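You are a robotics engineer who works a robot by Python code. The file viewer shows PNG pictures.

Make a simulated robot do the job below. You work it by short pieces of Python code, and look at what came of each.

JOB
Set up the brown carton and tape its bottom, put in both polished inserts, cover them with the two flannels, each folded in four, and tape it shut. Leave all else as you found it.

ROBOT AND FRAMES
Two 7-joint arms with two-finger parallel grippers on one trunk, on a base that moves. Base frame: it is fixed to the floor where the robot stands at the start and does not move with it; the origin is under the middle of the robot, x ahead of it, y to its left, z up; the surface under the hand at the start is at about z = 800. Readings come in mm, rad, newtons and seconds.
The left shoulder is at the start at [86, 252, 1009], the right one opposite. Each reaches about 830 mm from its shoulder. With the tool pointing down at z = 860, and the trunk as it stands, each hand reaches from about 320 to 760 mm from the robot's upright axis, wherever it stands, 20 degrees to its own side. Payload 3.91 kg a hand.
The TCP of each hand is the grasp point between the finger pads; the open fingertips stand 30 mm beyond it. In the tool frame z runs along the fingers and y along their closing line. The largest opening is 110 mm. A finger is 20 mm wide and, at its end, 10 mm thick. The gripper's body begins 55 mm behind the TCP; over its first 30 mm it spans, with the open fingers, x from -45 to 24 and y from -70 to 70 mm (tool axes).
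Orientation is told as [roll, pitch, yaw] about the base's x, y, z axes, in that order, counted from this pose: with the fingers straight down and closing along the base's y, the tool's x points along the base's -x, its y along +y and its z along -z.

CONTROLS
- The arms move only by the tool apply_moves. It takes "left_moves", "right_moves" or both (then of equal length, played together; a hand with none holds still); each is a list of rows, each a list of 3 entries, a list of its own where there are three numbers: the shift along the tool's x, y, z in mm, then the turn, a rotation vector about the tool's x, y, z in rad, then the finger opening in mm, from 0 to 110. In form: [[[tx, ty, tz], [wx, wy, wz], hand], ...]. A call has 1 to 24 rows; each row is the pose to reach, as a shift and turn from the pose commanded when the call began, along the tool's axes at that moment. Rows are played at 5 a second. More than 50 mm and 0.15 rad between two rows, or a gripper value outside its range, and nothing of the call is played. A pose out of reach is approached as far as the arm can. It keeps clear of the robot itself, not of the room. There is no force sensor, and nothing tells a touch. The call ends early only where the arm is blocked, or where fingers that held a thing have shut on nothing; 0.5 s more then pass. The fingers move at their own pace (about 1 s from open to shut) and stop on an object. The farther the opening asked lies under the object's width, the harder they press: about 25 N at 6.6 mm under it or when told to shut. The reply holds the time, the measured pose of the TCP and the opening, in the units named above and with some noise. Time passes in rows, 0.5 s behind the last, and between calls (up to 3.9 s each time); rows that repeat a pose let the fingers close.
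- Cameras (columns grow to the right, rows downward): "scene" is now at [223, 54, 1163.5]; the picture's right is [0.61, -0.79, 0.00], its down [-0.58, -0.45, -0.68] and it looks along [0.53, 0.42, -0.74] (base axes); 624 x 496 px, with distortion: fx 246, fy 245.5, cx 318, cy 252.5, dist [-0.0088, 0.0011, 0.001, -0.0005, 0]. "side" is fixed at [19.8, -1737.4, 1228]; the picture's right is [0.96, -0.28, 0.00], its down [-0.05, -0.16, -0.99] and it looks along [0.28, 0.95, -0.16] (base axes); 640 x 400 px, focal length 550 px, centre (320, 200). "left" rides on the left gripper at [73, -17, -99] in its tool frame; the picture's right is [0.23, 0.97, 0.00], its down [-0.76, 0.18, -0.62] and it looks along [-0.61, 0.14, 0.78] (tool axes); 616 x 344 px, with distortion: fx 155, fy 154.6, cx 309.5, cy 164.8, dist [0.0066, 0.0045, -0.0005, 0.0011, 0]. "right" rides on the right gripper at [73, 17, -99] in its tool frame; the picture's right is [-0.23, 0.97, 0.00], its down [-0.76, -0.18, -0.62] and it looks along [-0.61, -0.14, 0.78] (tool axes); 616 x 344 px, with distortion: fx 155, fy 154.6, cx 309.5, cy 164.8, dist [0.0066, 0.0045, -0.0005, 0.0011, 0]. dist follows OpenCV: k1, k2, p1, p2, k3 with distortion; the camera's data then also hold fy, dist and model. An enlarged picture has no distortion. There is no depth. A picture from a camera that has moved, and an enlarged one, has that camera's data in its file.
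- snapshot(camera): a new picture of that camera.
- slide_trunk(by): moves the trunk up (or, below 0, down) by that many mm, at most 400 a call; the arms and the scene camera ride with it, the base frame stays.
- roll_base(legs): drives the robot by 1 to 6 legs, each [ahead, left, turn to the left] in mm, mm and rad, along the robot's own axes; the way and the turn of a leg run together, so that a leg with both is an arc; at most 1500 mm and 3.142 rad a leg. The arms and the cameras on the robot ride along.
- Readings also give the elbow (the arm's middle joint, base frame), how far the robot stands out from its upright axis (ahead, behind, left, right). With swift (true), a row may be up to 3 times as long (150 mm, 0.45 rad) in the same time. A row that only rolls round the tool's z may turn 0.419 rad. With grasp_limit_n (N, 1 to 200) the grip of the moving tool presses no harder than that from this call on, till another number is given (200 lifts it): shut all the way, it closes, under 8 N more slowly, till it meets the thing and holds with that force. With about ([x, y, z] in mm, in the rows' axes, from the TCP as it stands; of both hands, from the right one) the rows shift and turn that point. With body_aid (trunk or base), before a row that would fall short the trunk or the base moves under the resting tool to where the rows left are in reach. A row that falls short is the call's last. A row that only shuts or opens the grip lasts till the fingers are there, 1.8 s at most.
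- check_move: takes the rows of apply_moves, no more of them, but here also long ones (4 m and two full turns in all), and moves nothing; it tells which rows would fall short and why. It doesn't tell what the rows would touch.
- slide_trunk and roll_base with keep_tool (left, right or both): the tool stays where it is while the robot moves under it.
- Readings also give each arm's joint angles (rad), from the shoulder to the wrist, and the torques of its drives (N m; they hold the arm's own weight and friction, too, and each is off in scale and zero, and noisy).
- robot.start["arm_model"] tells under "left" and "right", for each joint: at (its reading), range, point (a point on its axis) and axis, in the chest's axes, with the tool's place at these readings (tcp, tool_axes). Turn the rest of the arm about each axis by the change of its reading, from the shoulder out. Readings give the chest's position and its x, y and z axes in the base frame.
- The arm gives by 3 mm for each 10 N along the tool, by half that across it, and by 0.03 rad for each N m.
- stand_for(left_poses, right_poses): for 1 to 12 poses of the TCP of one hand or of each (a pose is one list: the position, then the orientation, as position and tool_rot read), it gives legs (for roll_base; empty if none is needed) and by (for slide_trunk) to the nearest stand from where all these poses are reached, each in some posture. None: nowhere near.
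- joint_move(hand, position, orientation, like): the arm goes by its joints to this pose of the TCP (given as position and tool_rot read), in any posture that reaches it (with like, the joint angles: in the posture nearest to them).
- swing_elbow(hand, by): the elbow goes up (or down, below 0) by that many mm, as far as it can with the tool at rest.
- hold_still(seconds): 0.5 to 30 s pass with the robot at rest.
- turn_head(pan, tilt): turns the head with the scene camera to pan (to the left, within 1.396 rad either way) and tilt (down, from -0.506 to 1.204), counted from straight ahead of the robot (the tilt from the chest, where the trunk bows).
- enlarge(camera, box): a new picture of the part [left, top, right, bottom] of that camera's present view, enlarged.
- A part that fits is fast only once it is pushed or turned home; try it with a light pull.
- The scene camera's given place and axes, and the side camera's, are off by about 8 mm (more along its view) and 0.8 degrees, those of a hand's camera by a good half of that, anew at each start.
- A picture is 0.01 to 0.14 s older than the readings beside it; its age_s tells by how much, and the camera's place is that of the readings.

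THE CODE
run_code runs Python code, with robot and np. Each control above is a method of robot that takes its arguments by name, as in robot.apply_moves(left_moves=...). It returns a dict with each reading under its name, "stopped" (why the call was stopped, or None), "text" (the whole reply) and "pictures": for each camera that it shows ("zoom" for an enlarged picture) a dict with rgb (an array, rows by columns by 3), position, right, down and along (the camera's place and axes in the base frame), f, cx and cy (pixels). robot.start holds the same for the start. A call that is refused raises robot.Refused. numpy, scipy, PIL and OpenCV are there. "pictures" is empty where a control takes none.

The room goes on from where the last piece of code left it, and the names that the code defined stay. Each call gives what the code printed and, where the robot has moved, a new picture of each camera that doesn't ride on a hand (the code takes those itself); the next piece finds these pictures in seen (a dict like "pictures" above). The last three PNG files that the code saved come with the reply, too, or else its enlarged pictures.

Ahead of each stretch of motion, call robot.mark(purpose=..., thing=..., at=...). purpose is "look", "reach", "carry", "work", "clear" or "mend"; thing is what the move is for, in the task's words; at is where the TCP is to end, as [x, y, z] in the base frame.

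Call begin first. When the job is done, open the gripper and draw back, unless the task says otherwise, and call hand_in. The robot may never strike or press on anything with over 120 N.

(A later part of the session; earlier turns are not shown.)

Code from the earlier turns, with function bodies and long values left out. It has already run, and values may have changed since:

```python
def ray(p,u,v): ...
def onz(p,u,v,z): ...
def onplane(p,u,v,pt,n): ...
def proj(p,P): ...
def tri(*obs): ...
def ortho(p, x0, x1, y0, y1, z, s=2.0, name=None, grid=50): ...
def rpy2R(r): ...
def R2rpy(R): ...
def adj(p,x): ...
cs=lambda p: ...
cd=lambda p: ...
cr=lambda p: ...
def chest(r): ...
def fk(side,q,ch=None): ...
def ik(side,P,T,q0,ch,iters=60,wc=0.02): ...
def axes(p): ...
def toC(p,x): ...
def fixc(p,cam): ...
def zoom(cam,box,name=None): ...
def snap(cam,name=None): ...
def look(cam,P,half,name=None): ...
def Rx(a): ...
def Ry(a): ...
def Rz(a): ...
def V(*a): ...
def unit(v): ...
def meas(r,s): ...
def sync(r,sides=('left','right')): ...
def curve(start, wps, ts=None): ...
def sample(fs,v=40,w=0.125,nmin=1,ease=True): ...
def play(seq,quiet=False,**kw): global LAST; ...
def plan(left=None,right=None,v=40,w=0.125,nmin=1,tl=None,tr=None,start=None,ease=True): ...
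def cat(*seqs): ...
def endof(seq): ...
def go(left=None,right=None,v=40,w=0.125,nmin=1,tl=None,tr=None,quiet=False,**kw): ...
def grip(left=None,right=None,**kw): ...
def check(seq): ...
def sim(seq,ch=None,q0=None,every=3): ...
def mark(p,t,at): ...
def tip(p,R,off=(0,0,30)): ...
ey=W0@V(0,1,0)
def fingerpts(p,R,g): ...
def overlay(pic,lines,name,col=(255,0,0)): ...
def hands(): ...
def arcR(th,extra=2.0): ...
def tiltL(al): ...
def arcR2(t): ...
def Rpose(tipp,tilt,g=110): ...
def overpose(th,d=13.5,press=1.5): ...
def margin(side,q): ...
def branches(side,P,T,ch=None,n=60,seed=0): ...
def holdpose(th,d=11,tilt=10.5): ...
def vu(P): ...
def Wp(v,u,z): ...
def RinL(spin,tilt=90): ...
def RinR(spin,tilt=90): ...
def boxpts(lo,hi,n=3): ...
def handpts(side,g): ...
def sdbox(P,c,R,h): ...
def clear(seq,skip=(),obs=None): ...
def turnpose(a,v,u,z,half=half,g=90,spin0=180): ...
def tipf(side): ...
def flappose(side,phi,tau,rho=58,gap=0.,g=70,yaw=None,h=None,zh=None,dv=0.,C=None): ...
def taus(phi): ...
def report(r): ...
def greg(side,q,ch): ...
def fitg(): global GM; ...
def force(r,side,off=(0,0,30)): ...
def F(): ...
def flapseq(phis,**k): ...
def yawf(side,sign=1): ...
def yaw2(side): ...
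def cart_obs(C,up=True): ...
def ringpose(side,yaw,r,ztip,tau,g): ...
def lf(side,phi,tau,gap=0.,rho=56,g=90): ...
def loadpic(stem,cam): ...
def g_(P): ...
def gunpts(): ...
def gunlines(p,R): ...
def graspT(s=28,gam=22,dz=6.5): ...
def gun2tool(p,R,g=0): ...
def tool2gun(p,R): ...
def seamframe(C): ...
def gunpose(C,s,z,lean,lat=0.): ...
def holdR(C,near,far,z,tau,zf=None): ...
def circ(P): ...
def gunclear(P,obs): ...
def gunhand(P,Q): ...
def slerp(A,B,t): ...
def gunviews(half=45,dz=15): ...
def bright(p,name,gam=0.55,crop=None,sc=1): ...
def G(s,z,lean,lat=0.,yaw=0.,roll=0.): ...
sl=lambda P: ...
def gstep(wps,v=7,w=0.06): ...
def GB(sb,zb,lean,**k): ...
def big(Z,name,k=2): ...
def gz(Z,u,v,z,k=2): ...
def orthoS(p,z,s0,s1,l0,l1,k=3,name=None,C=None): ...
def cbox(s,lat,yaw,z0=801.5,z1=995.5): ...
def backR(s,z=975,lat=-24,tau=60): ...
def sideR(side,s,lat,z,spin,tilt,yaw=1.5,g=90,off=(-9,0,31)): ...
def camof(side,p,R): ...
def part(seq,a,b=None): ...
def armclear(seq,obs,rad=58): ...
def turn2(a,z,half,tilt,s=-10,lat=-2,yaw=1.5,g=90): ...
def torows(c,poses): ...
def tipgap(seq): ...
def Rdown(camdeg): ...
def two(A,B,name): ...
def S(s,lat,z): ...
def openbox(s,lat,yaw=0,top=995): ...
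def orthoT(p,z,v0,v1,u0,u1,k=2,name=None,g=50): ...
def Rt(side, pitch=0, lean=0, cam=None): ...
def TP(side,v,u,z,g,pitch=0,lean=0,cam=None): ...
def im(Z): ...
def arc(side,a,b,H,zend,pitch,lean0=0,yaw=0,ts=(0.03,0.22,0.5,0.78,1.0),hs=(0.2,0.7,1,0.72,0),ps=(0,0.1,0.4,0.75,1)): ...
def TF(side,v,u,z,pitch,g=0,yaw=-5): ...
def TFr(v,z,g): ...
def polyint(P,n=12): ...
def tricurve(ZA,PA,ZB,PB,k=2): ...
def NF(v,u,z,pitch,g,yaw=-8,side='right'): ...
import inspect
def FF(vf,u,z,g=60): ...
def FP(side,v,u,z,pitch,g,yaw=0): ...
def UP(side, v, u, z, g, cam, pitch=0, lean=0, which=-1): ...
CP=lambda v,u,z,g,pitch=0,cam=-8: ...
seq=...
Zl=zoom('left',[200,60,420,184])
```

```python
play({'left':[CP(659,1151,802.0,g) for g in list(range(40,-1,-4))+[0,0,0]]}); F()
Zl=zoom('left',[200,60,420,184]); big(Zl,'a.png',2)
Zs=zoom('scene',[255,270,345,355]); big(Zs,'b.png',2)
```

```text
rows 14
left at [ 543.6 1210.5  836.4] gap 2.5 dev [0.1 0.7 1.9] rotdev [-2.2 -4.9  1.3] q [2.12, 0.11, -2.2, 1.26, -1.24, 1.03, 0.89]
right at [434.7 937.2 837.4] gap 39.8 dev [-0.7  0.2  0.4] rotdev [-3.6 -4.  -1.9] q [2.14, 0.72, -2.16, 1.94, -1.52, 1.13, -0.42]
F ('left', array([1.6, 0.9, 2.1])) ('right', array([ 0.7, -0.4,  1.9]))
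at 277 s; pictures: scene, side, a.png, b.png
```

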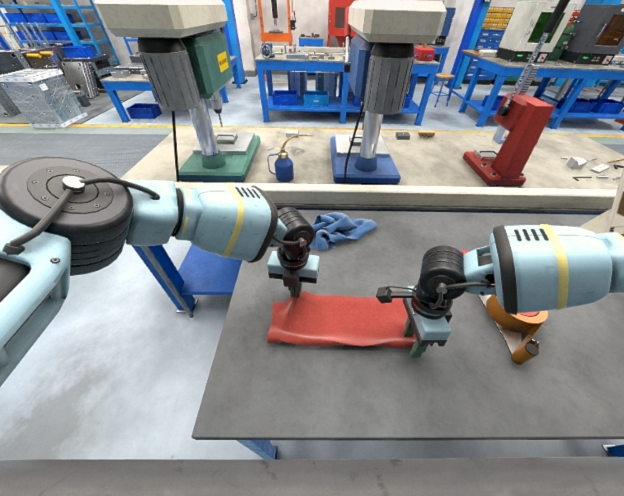

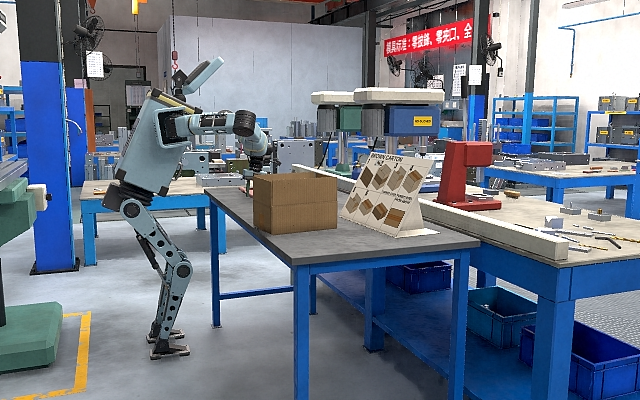

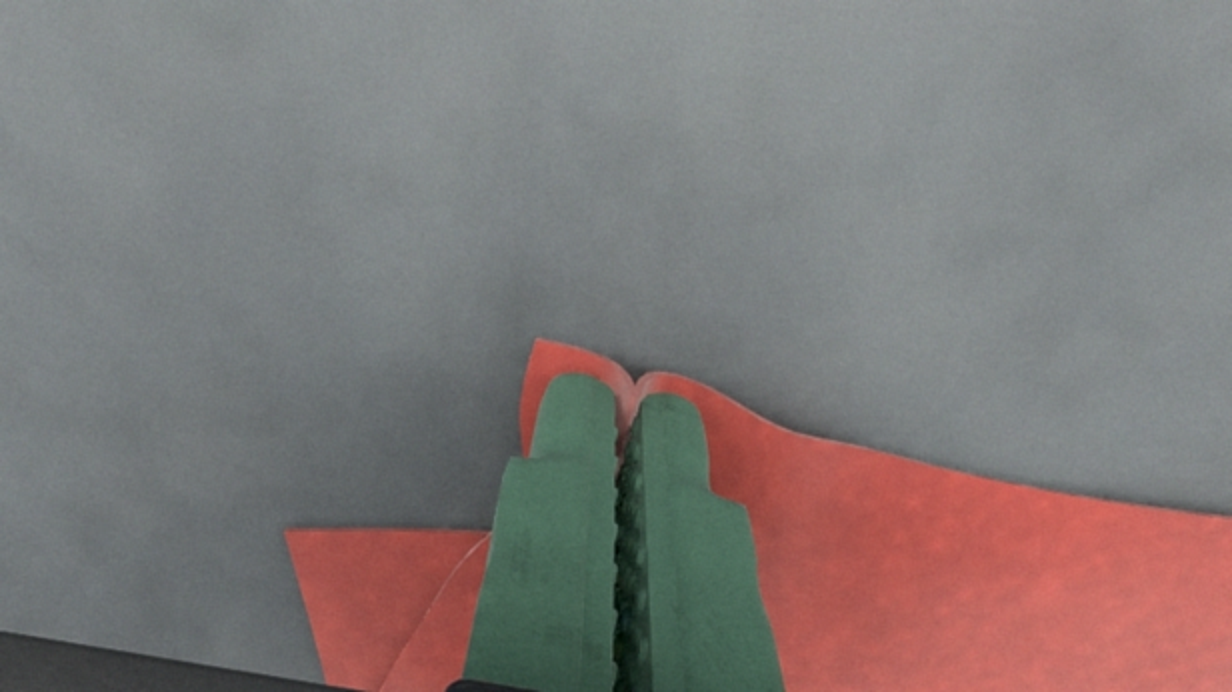

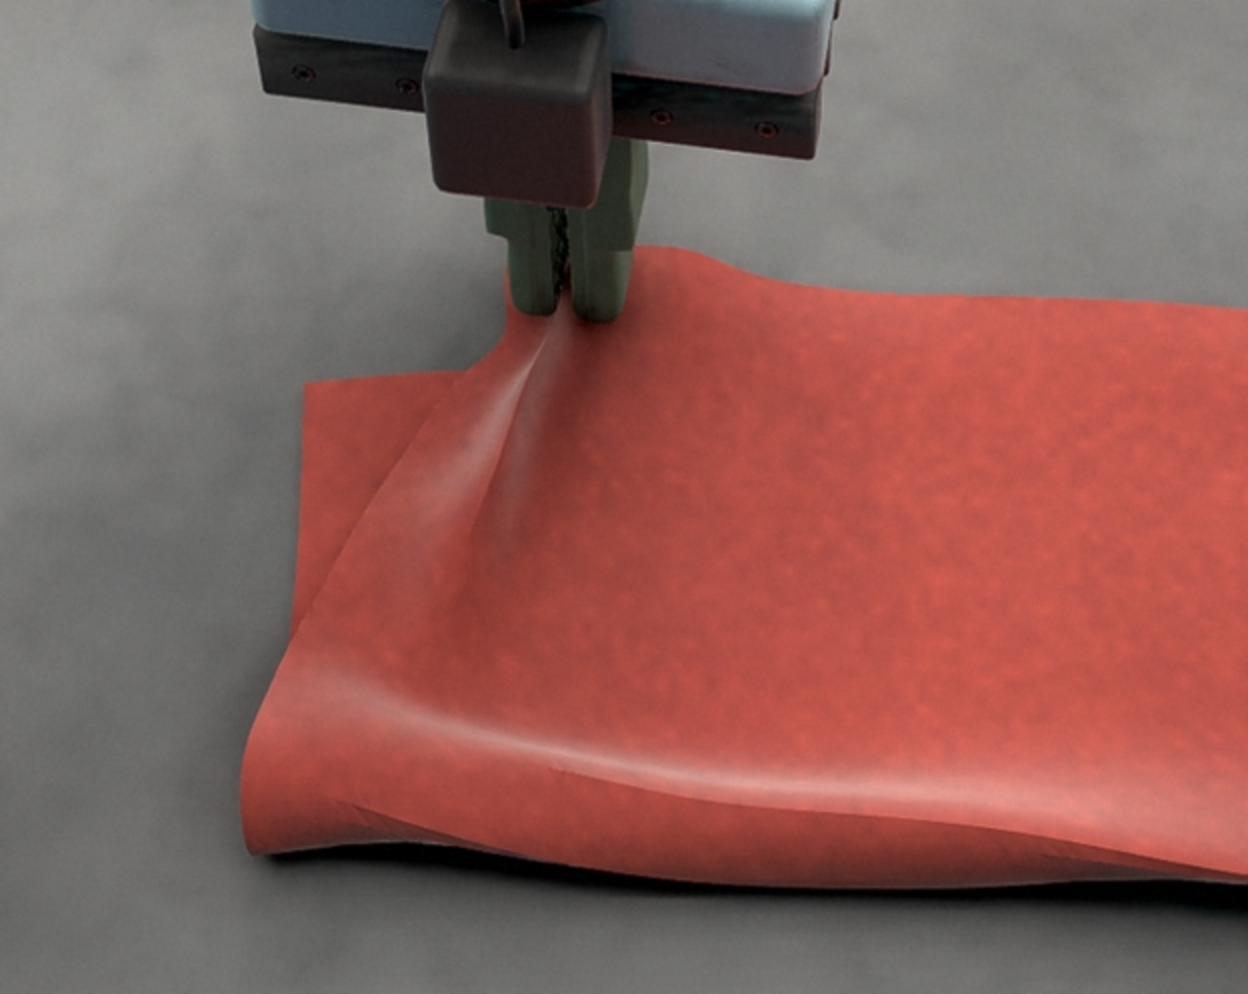

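```python
mark('mend','pink flannel',CP(520,1145,925,0,35)[0])
go(left=[CP(650,1151,835,0,8),CP(595,1148,898,0,22),CP(520,1145,925,0,35)],v=30); F()
Zs=zoom('scene',[245,250,445,380]); big(Zs,'a.png',2)
Zside=look('side',Wp(530,1100,850),90); big(Zside,'b.png',2)
l=snap('left'); big(l,'c.png',2)
```

```text
rows 8
left at [ 387.2 1189.5  952.3] gap 2.8 dev [-0.   1.   0.7] rotdev [-7.  -3.4 -4.1] q [2.56, 0.1, -2.2, 2.31, -2.08, 1.15, 2.2]
right at [435.1 937.2 837.3] gap 39.8 dev [-0.3  0.2  0.3] rotdev [-3.6 -4.  -1.9] q [2.14, 0.72, -2.16, 1.94, -1.52, 1.12, -0.42]
F ('left', array([ 2.6, -0.8, -3. ])) ('right', array([ 0.9, -0.2,  1.6]))
at 280 s; pictures: scene, side, a.png, b.png, c.png
```

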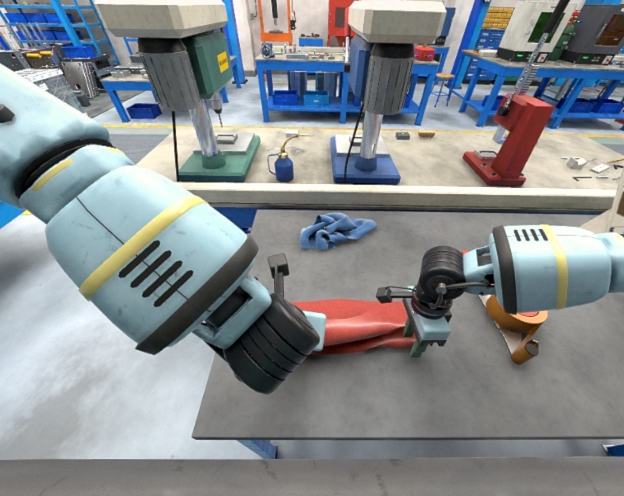

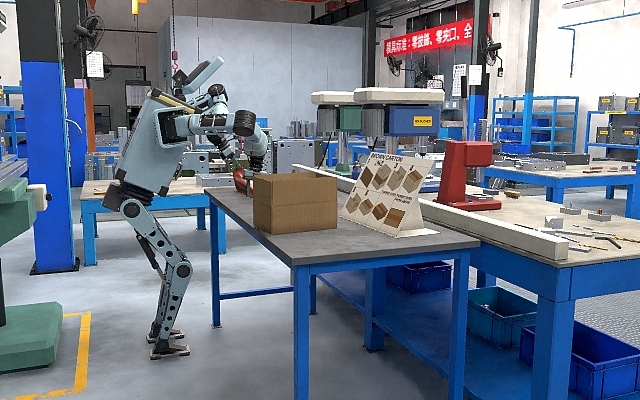

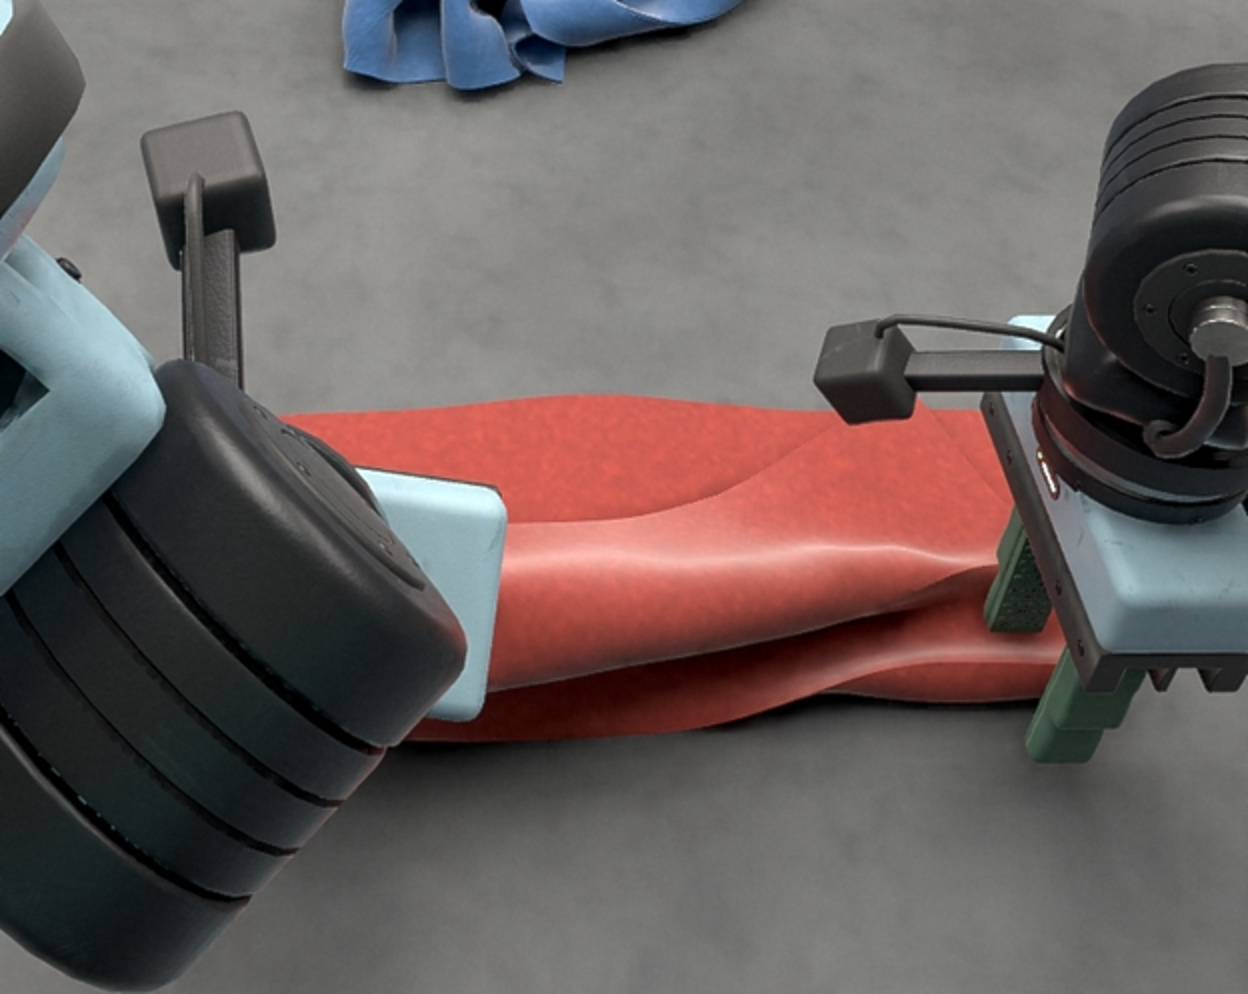

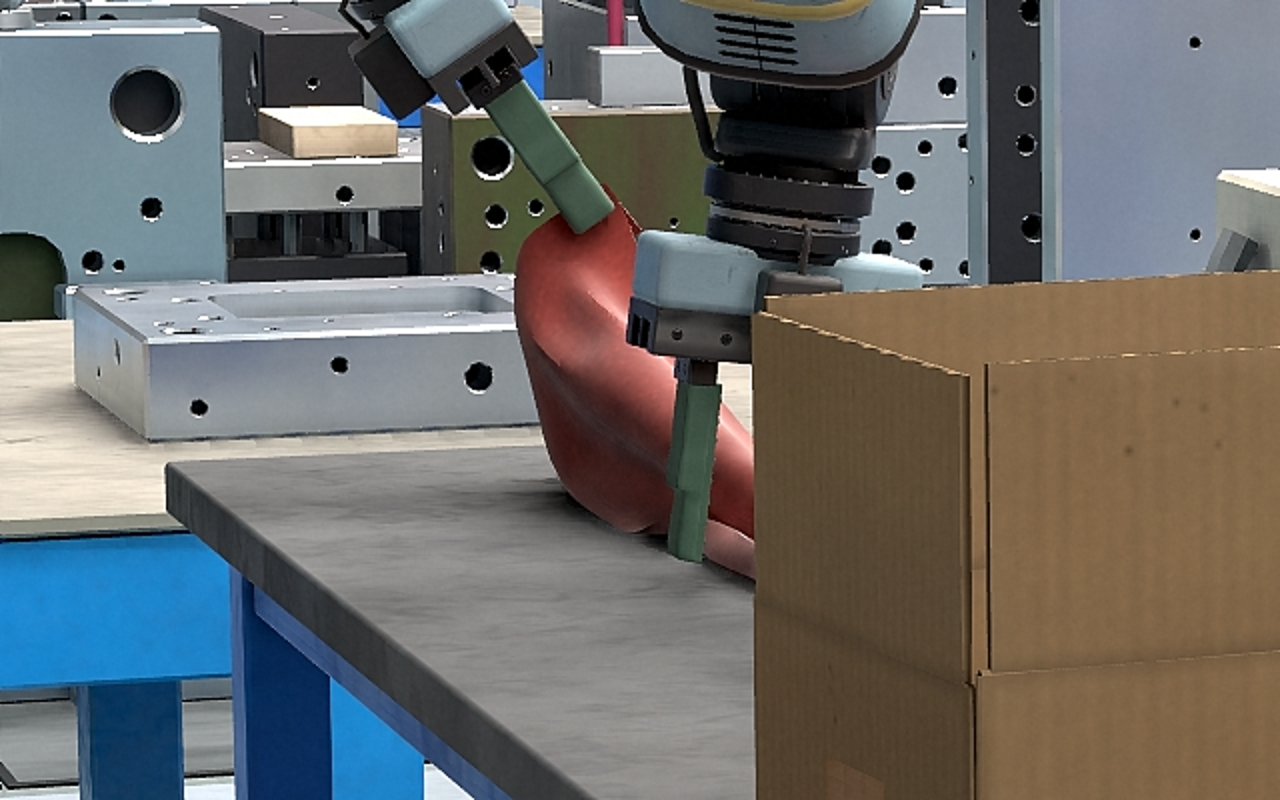

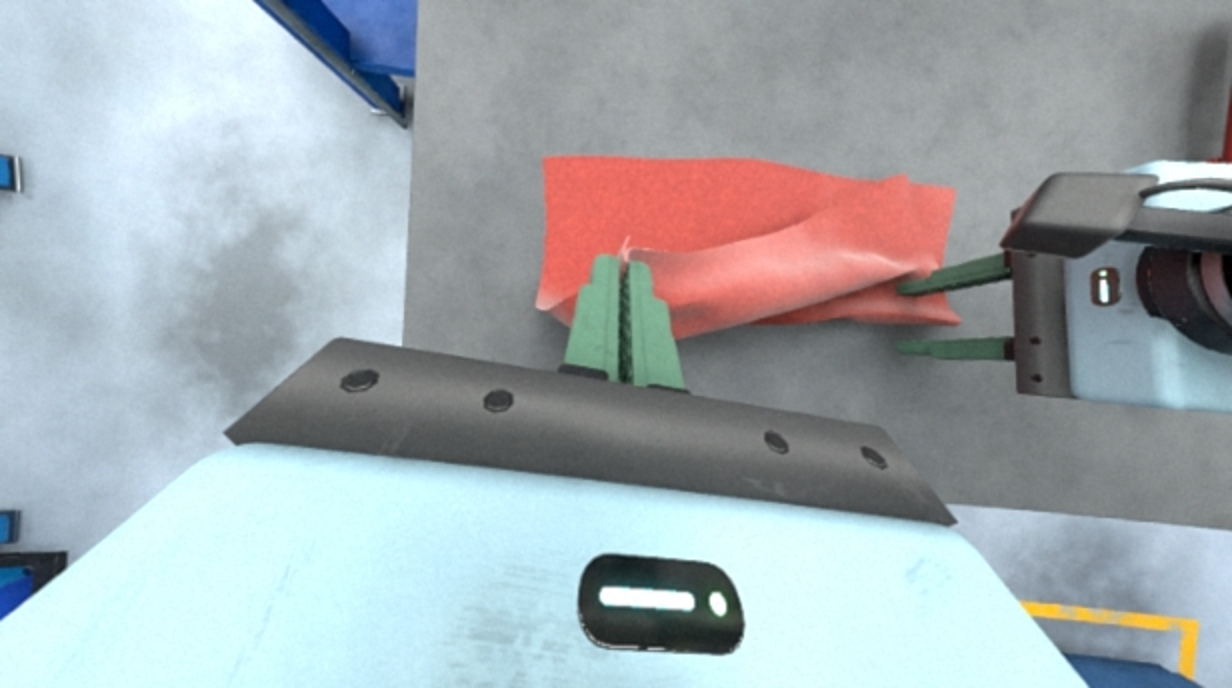

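```python
Zl=zoom('left',[250,50,500,190]); big(Zl,'a.png',2)
orthoT(Zl,803,460,700,820,1260,k=2.8,name='b.png',g=20)
Zr=zoom('right',[180,0,500,180]); big(Zr,'c.png',2)
```

```text
at 280 s; pictures: a.png, b.png, c.png
```

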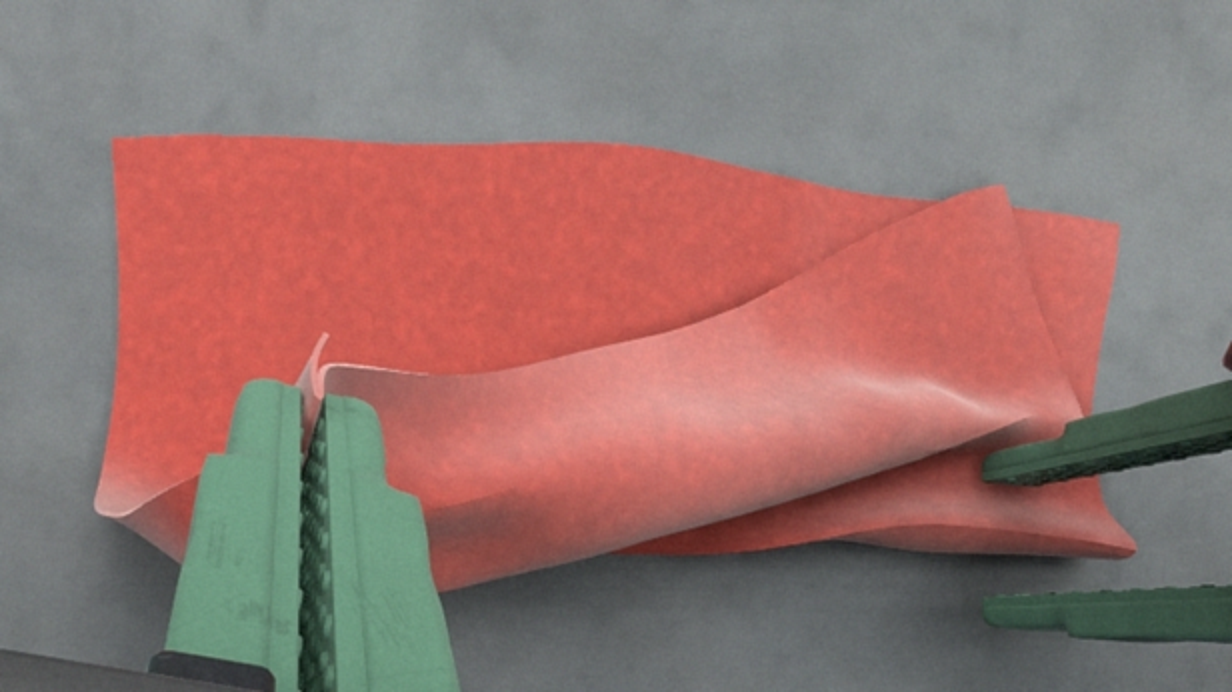

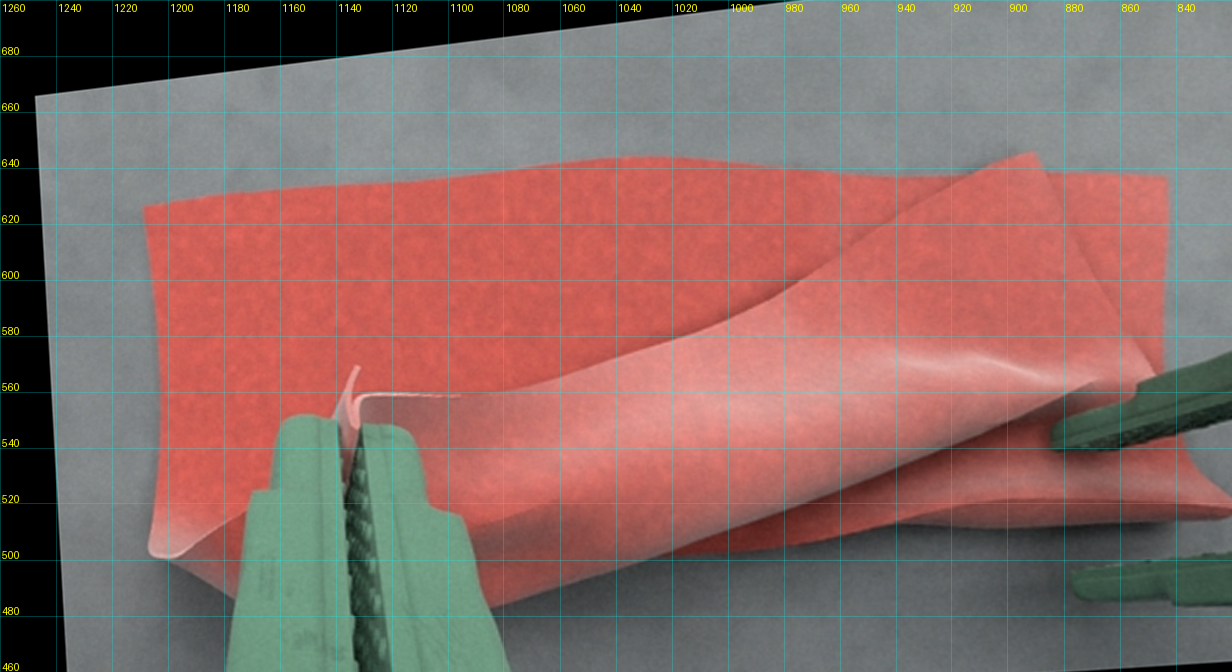

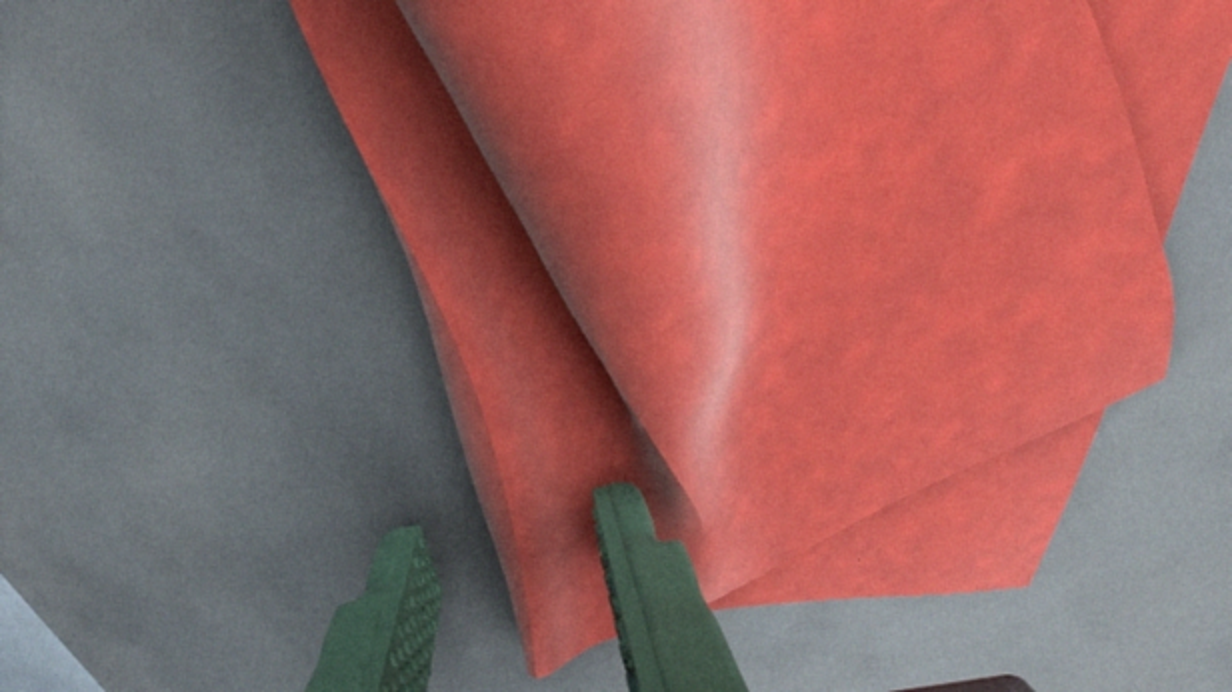

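```python
mark('mend','pink flannel',CP(614,1192,812,0,0,0)[0])
go(left=[CP(532,1160,890,0,28,-6),CP(578,1178,848,0,14,-3),CP(614,1192,814,0,0,0)],v=25); F()
Zs=zoom('scene',[255,270,440,370]); big(Zs,'a.png',2)
orthoT(Zs,803,460,700,820,1260,k=2.8,name='b.png',g=20)
Zl=zoom('left',[170,20,450,176]); big(Zl,'c.png',2)
```

```text
rows 8
left at [ 495.  1247.1  848.1] gap 2.8 dev [0.2 0.9 1.6] rotdev [-1.  -0.1  5.9] q [2.16, 0.3, -2.15, 1.57, -1.4, 1.04, 1.18]
right at [434.9 937.3 837.3] gap 40.0 dev [-0.5  0.3  0.3] rotdev [-1.6 -3.8 -1.9] q [2.14, 0.72, -2.16, 1.94, -1.52, 1.12, -0.43]
F ('left', array([ 1.7, -1.4,  0.6])) ('right', array([1.1, 0.5, 2. ]))
at 282 s; pictures: scene, side, a.png, b.png, c.png
```

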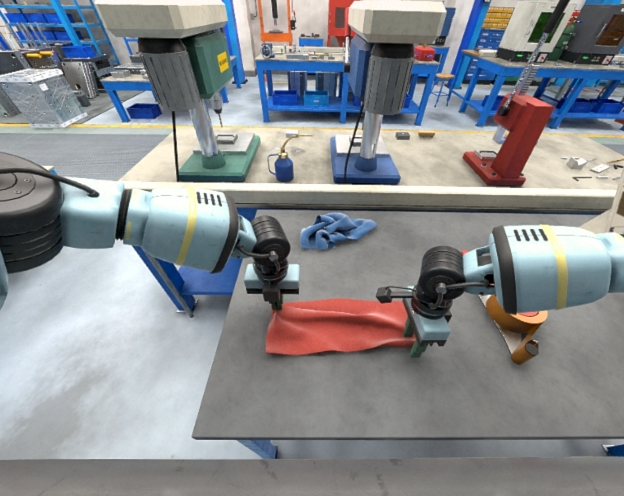

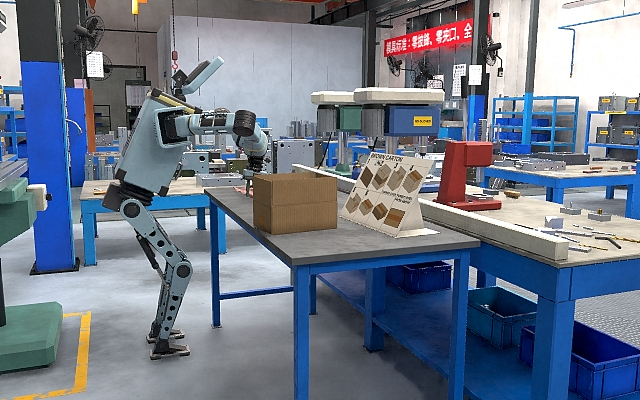

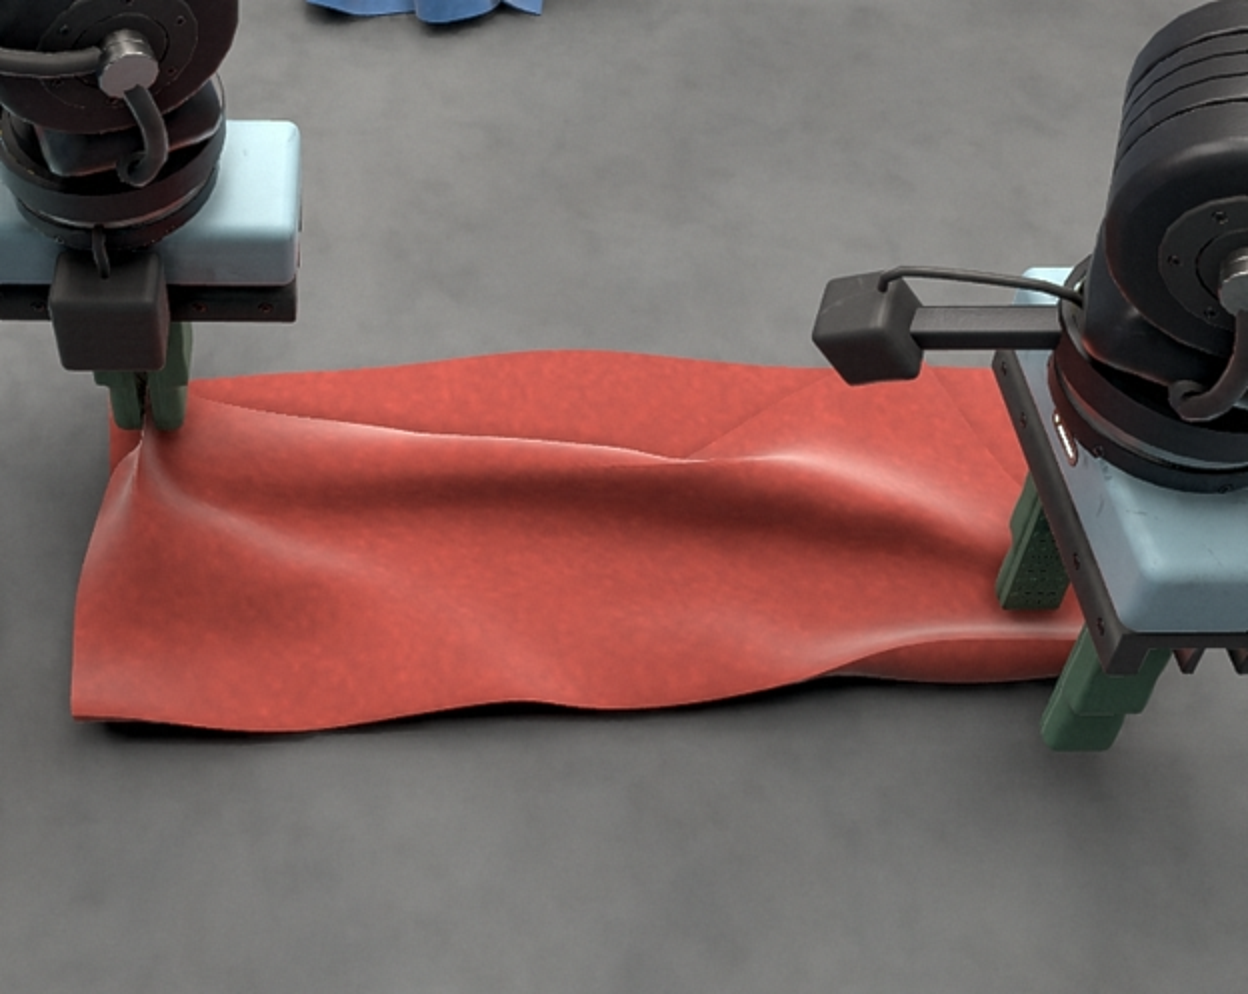

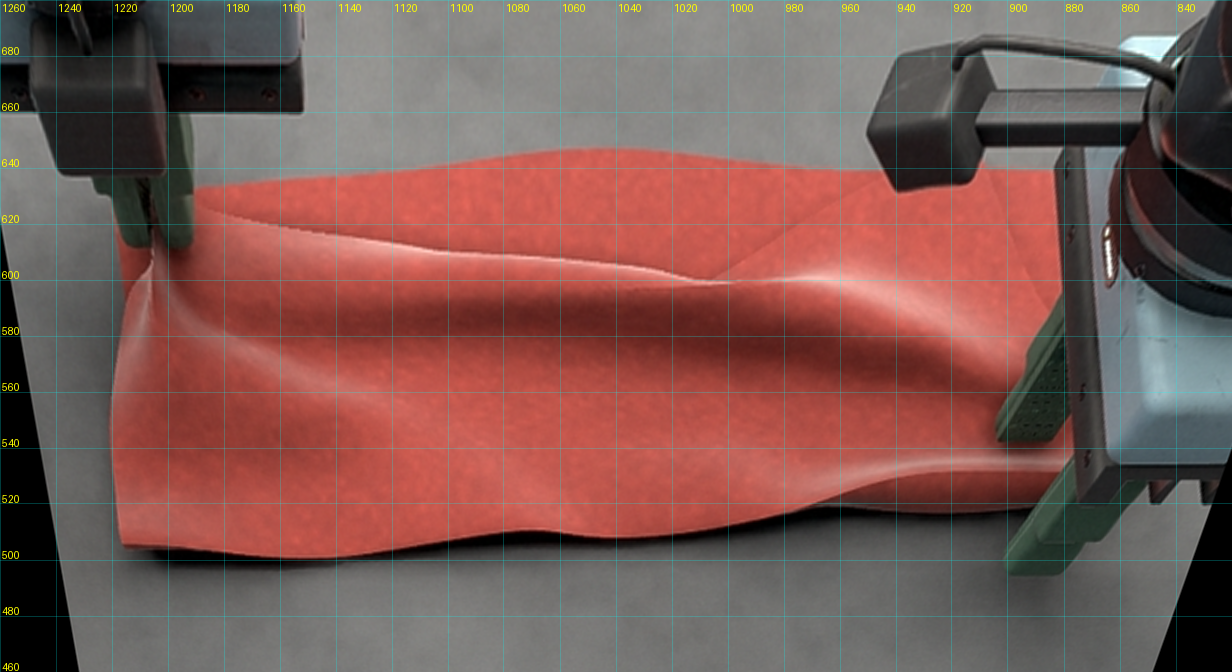

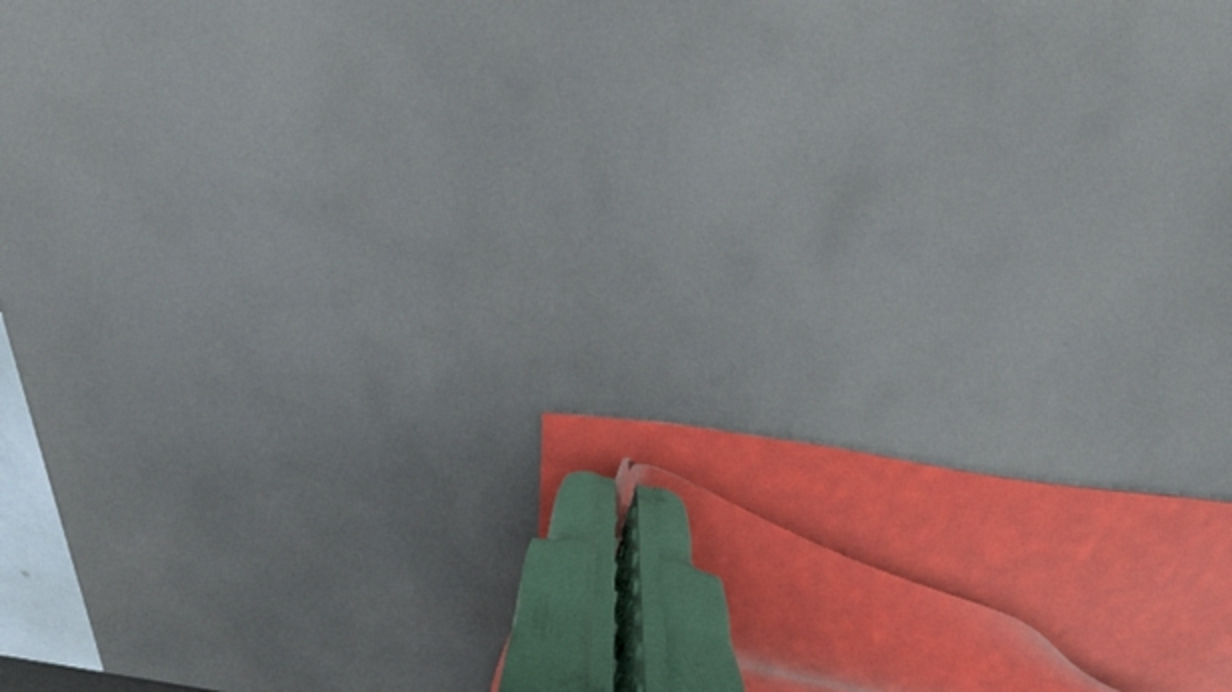

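```python
Zr=zoom('right',[180,0,500,180]); big(Zr,'c.png',2)
orthoT(Zr,803,490,680,820,1010,k=4,name='b.png',g=10)
```

```text
at 282 s; pictures: c.png, b.png
```

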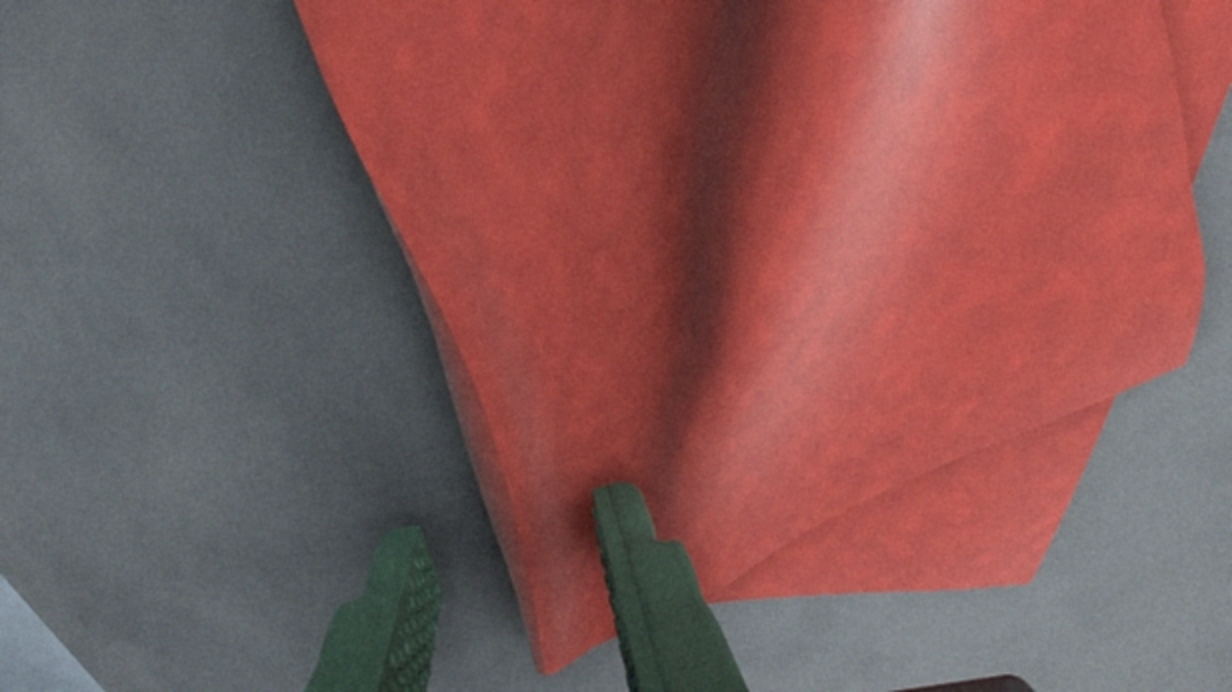

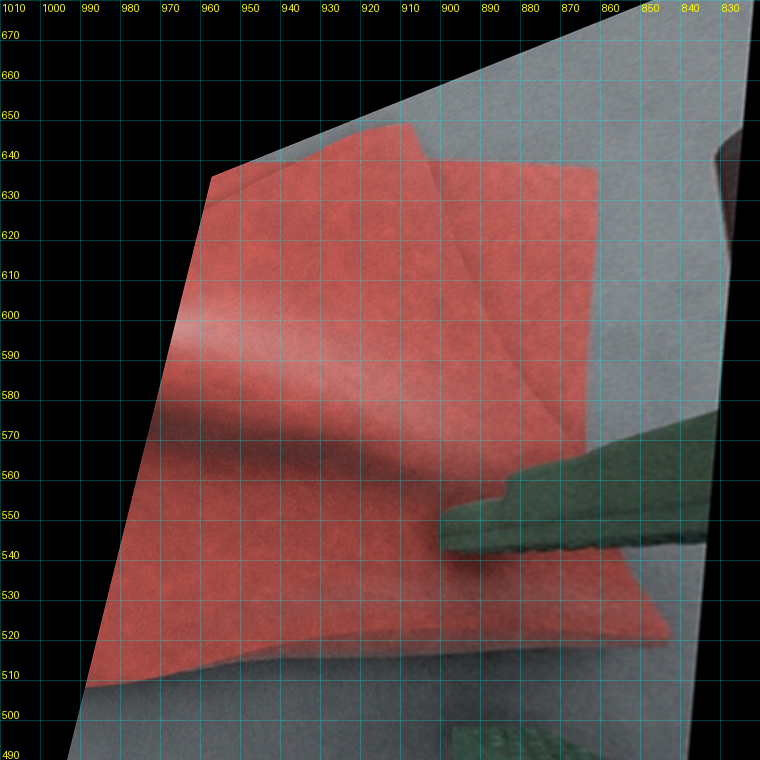

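```python
RS=lambda v,u,z,g,yaw: TF('right',v,u,z,0,g,yaw)
mark('mend','pink flannel',RS(634,874,800.8,0,-10)[0])
seq=plan(left=[CP(617,1194,804.2,0,0,0)],right=[FP('right',545,892,825,-6,36),RS(600,912,835,12,8),RS(627,917,815,0,12),RS(628,917,800.8,0,12)],v=30)
play(seq); F()
Zr=zoom('right',[160,0,480,180]); big(Zr,'c.png',2)
```

```text
rows 6
left at [ 497.  1248.9  838.2] gap 3.0 dev [-0.5  0.4  1.5] rotdev [0.  0.  5.9] q [2.14, 0.29, -2.16, 1.55, -1.41, 1.03, 1.18]
right at [534.9 974.  834.4] gap 13.8 dev [-0.6  0.1  1.1] rotdev [-2.5  1.3 -3.4] q [2.08, 0.55, -2.09, 1.6, -1.51, 1.1, -0.76]
F ('left', array([0.1, 0.2, 3.3])) ('right', array([ 0.7, -1.4,  3. ]))
at 284 s; pictures: scene, side, c.png
```

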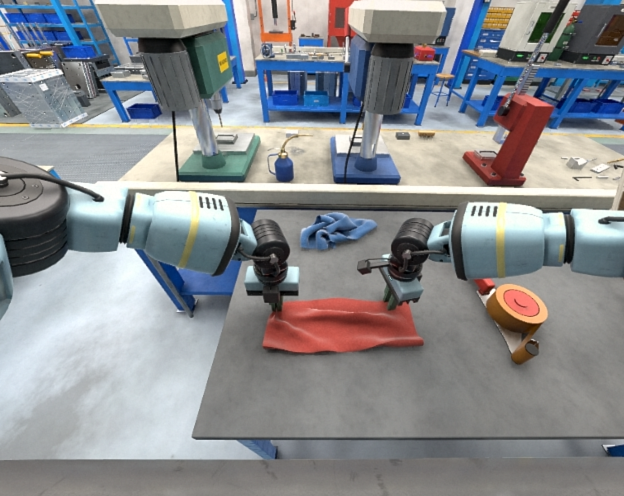

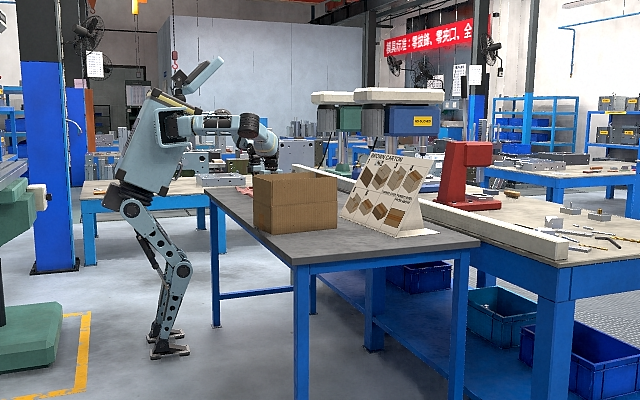

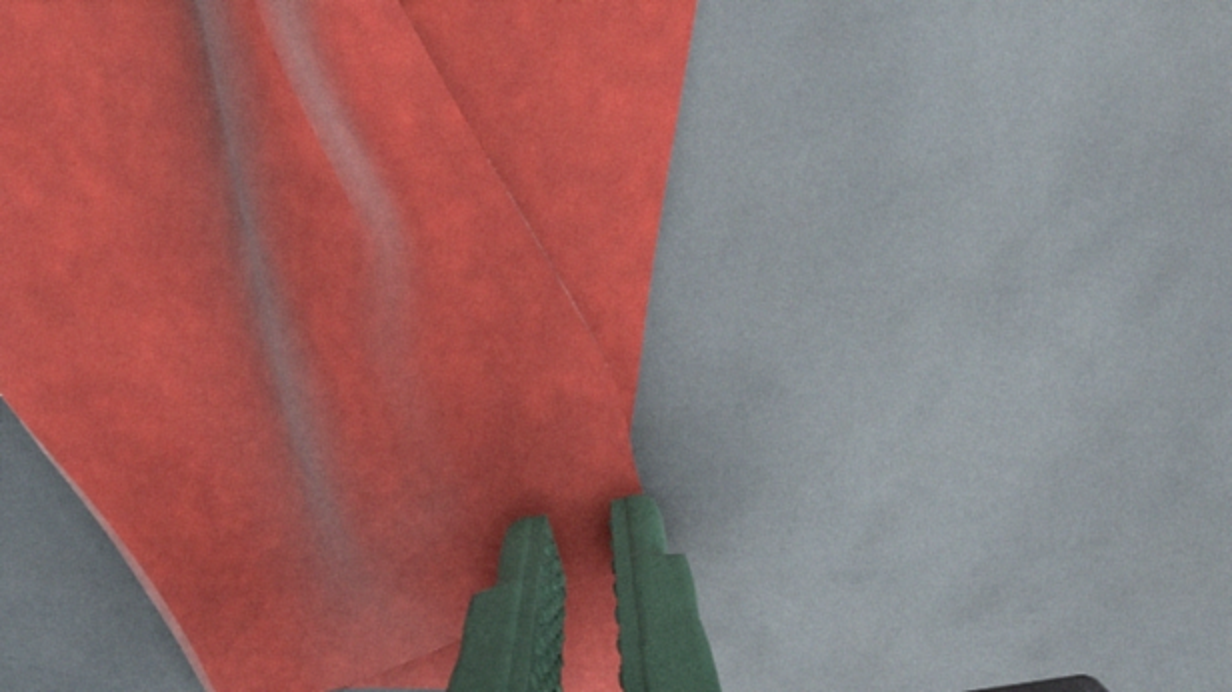

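```python
go(right=[RS(633,897,801.1,0,2),RS(633,877,801.1,0,-8)],v=10); F()
Zr=zoom('right',[160,0,480,180]); big(Zr,'c.png',2)
Zs=zoom('scene',[255,270,440,370]); big(Zs,'a.png',2)
orthoT(Zs,803,460,700,820,1260,k=2.8,name='b.png',g=20)
```

```text
rows 6
left at [ 497.2 1248.5  838.2] gap 3.0 dev [-0.3 -0.   1.5] rotdev [-0.9 -1.1  5.9] q [2.14, 0.29, -2.16, 1.55, -1.41, 1.03, 1.18]
right at [543.4 934.1 834.3] gap 0.0 dev [-1.  -0.5  0.7] rotdev [0.1 2.  1.7] q [2.1, 0.63, -2.12, 1.6, -1.5, 1.08, -0.51]
F ('left', array([ 0.9, -0.5,  2.4])) ('right', array([0.9, 0. , 0.4]))
at 285 s; pictures: scene, side, c.png, a.png, b.png
```

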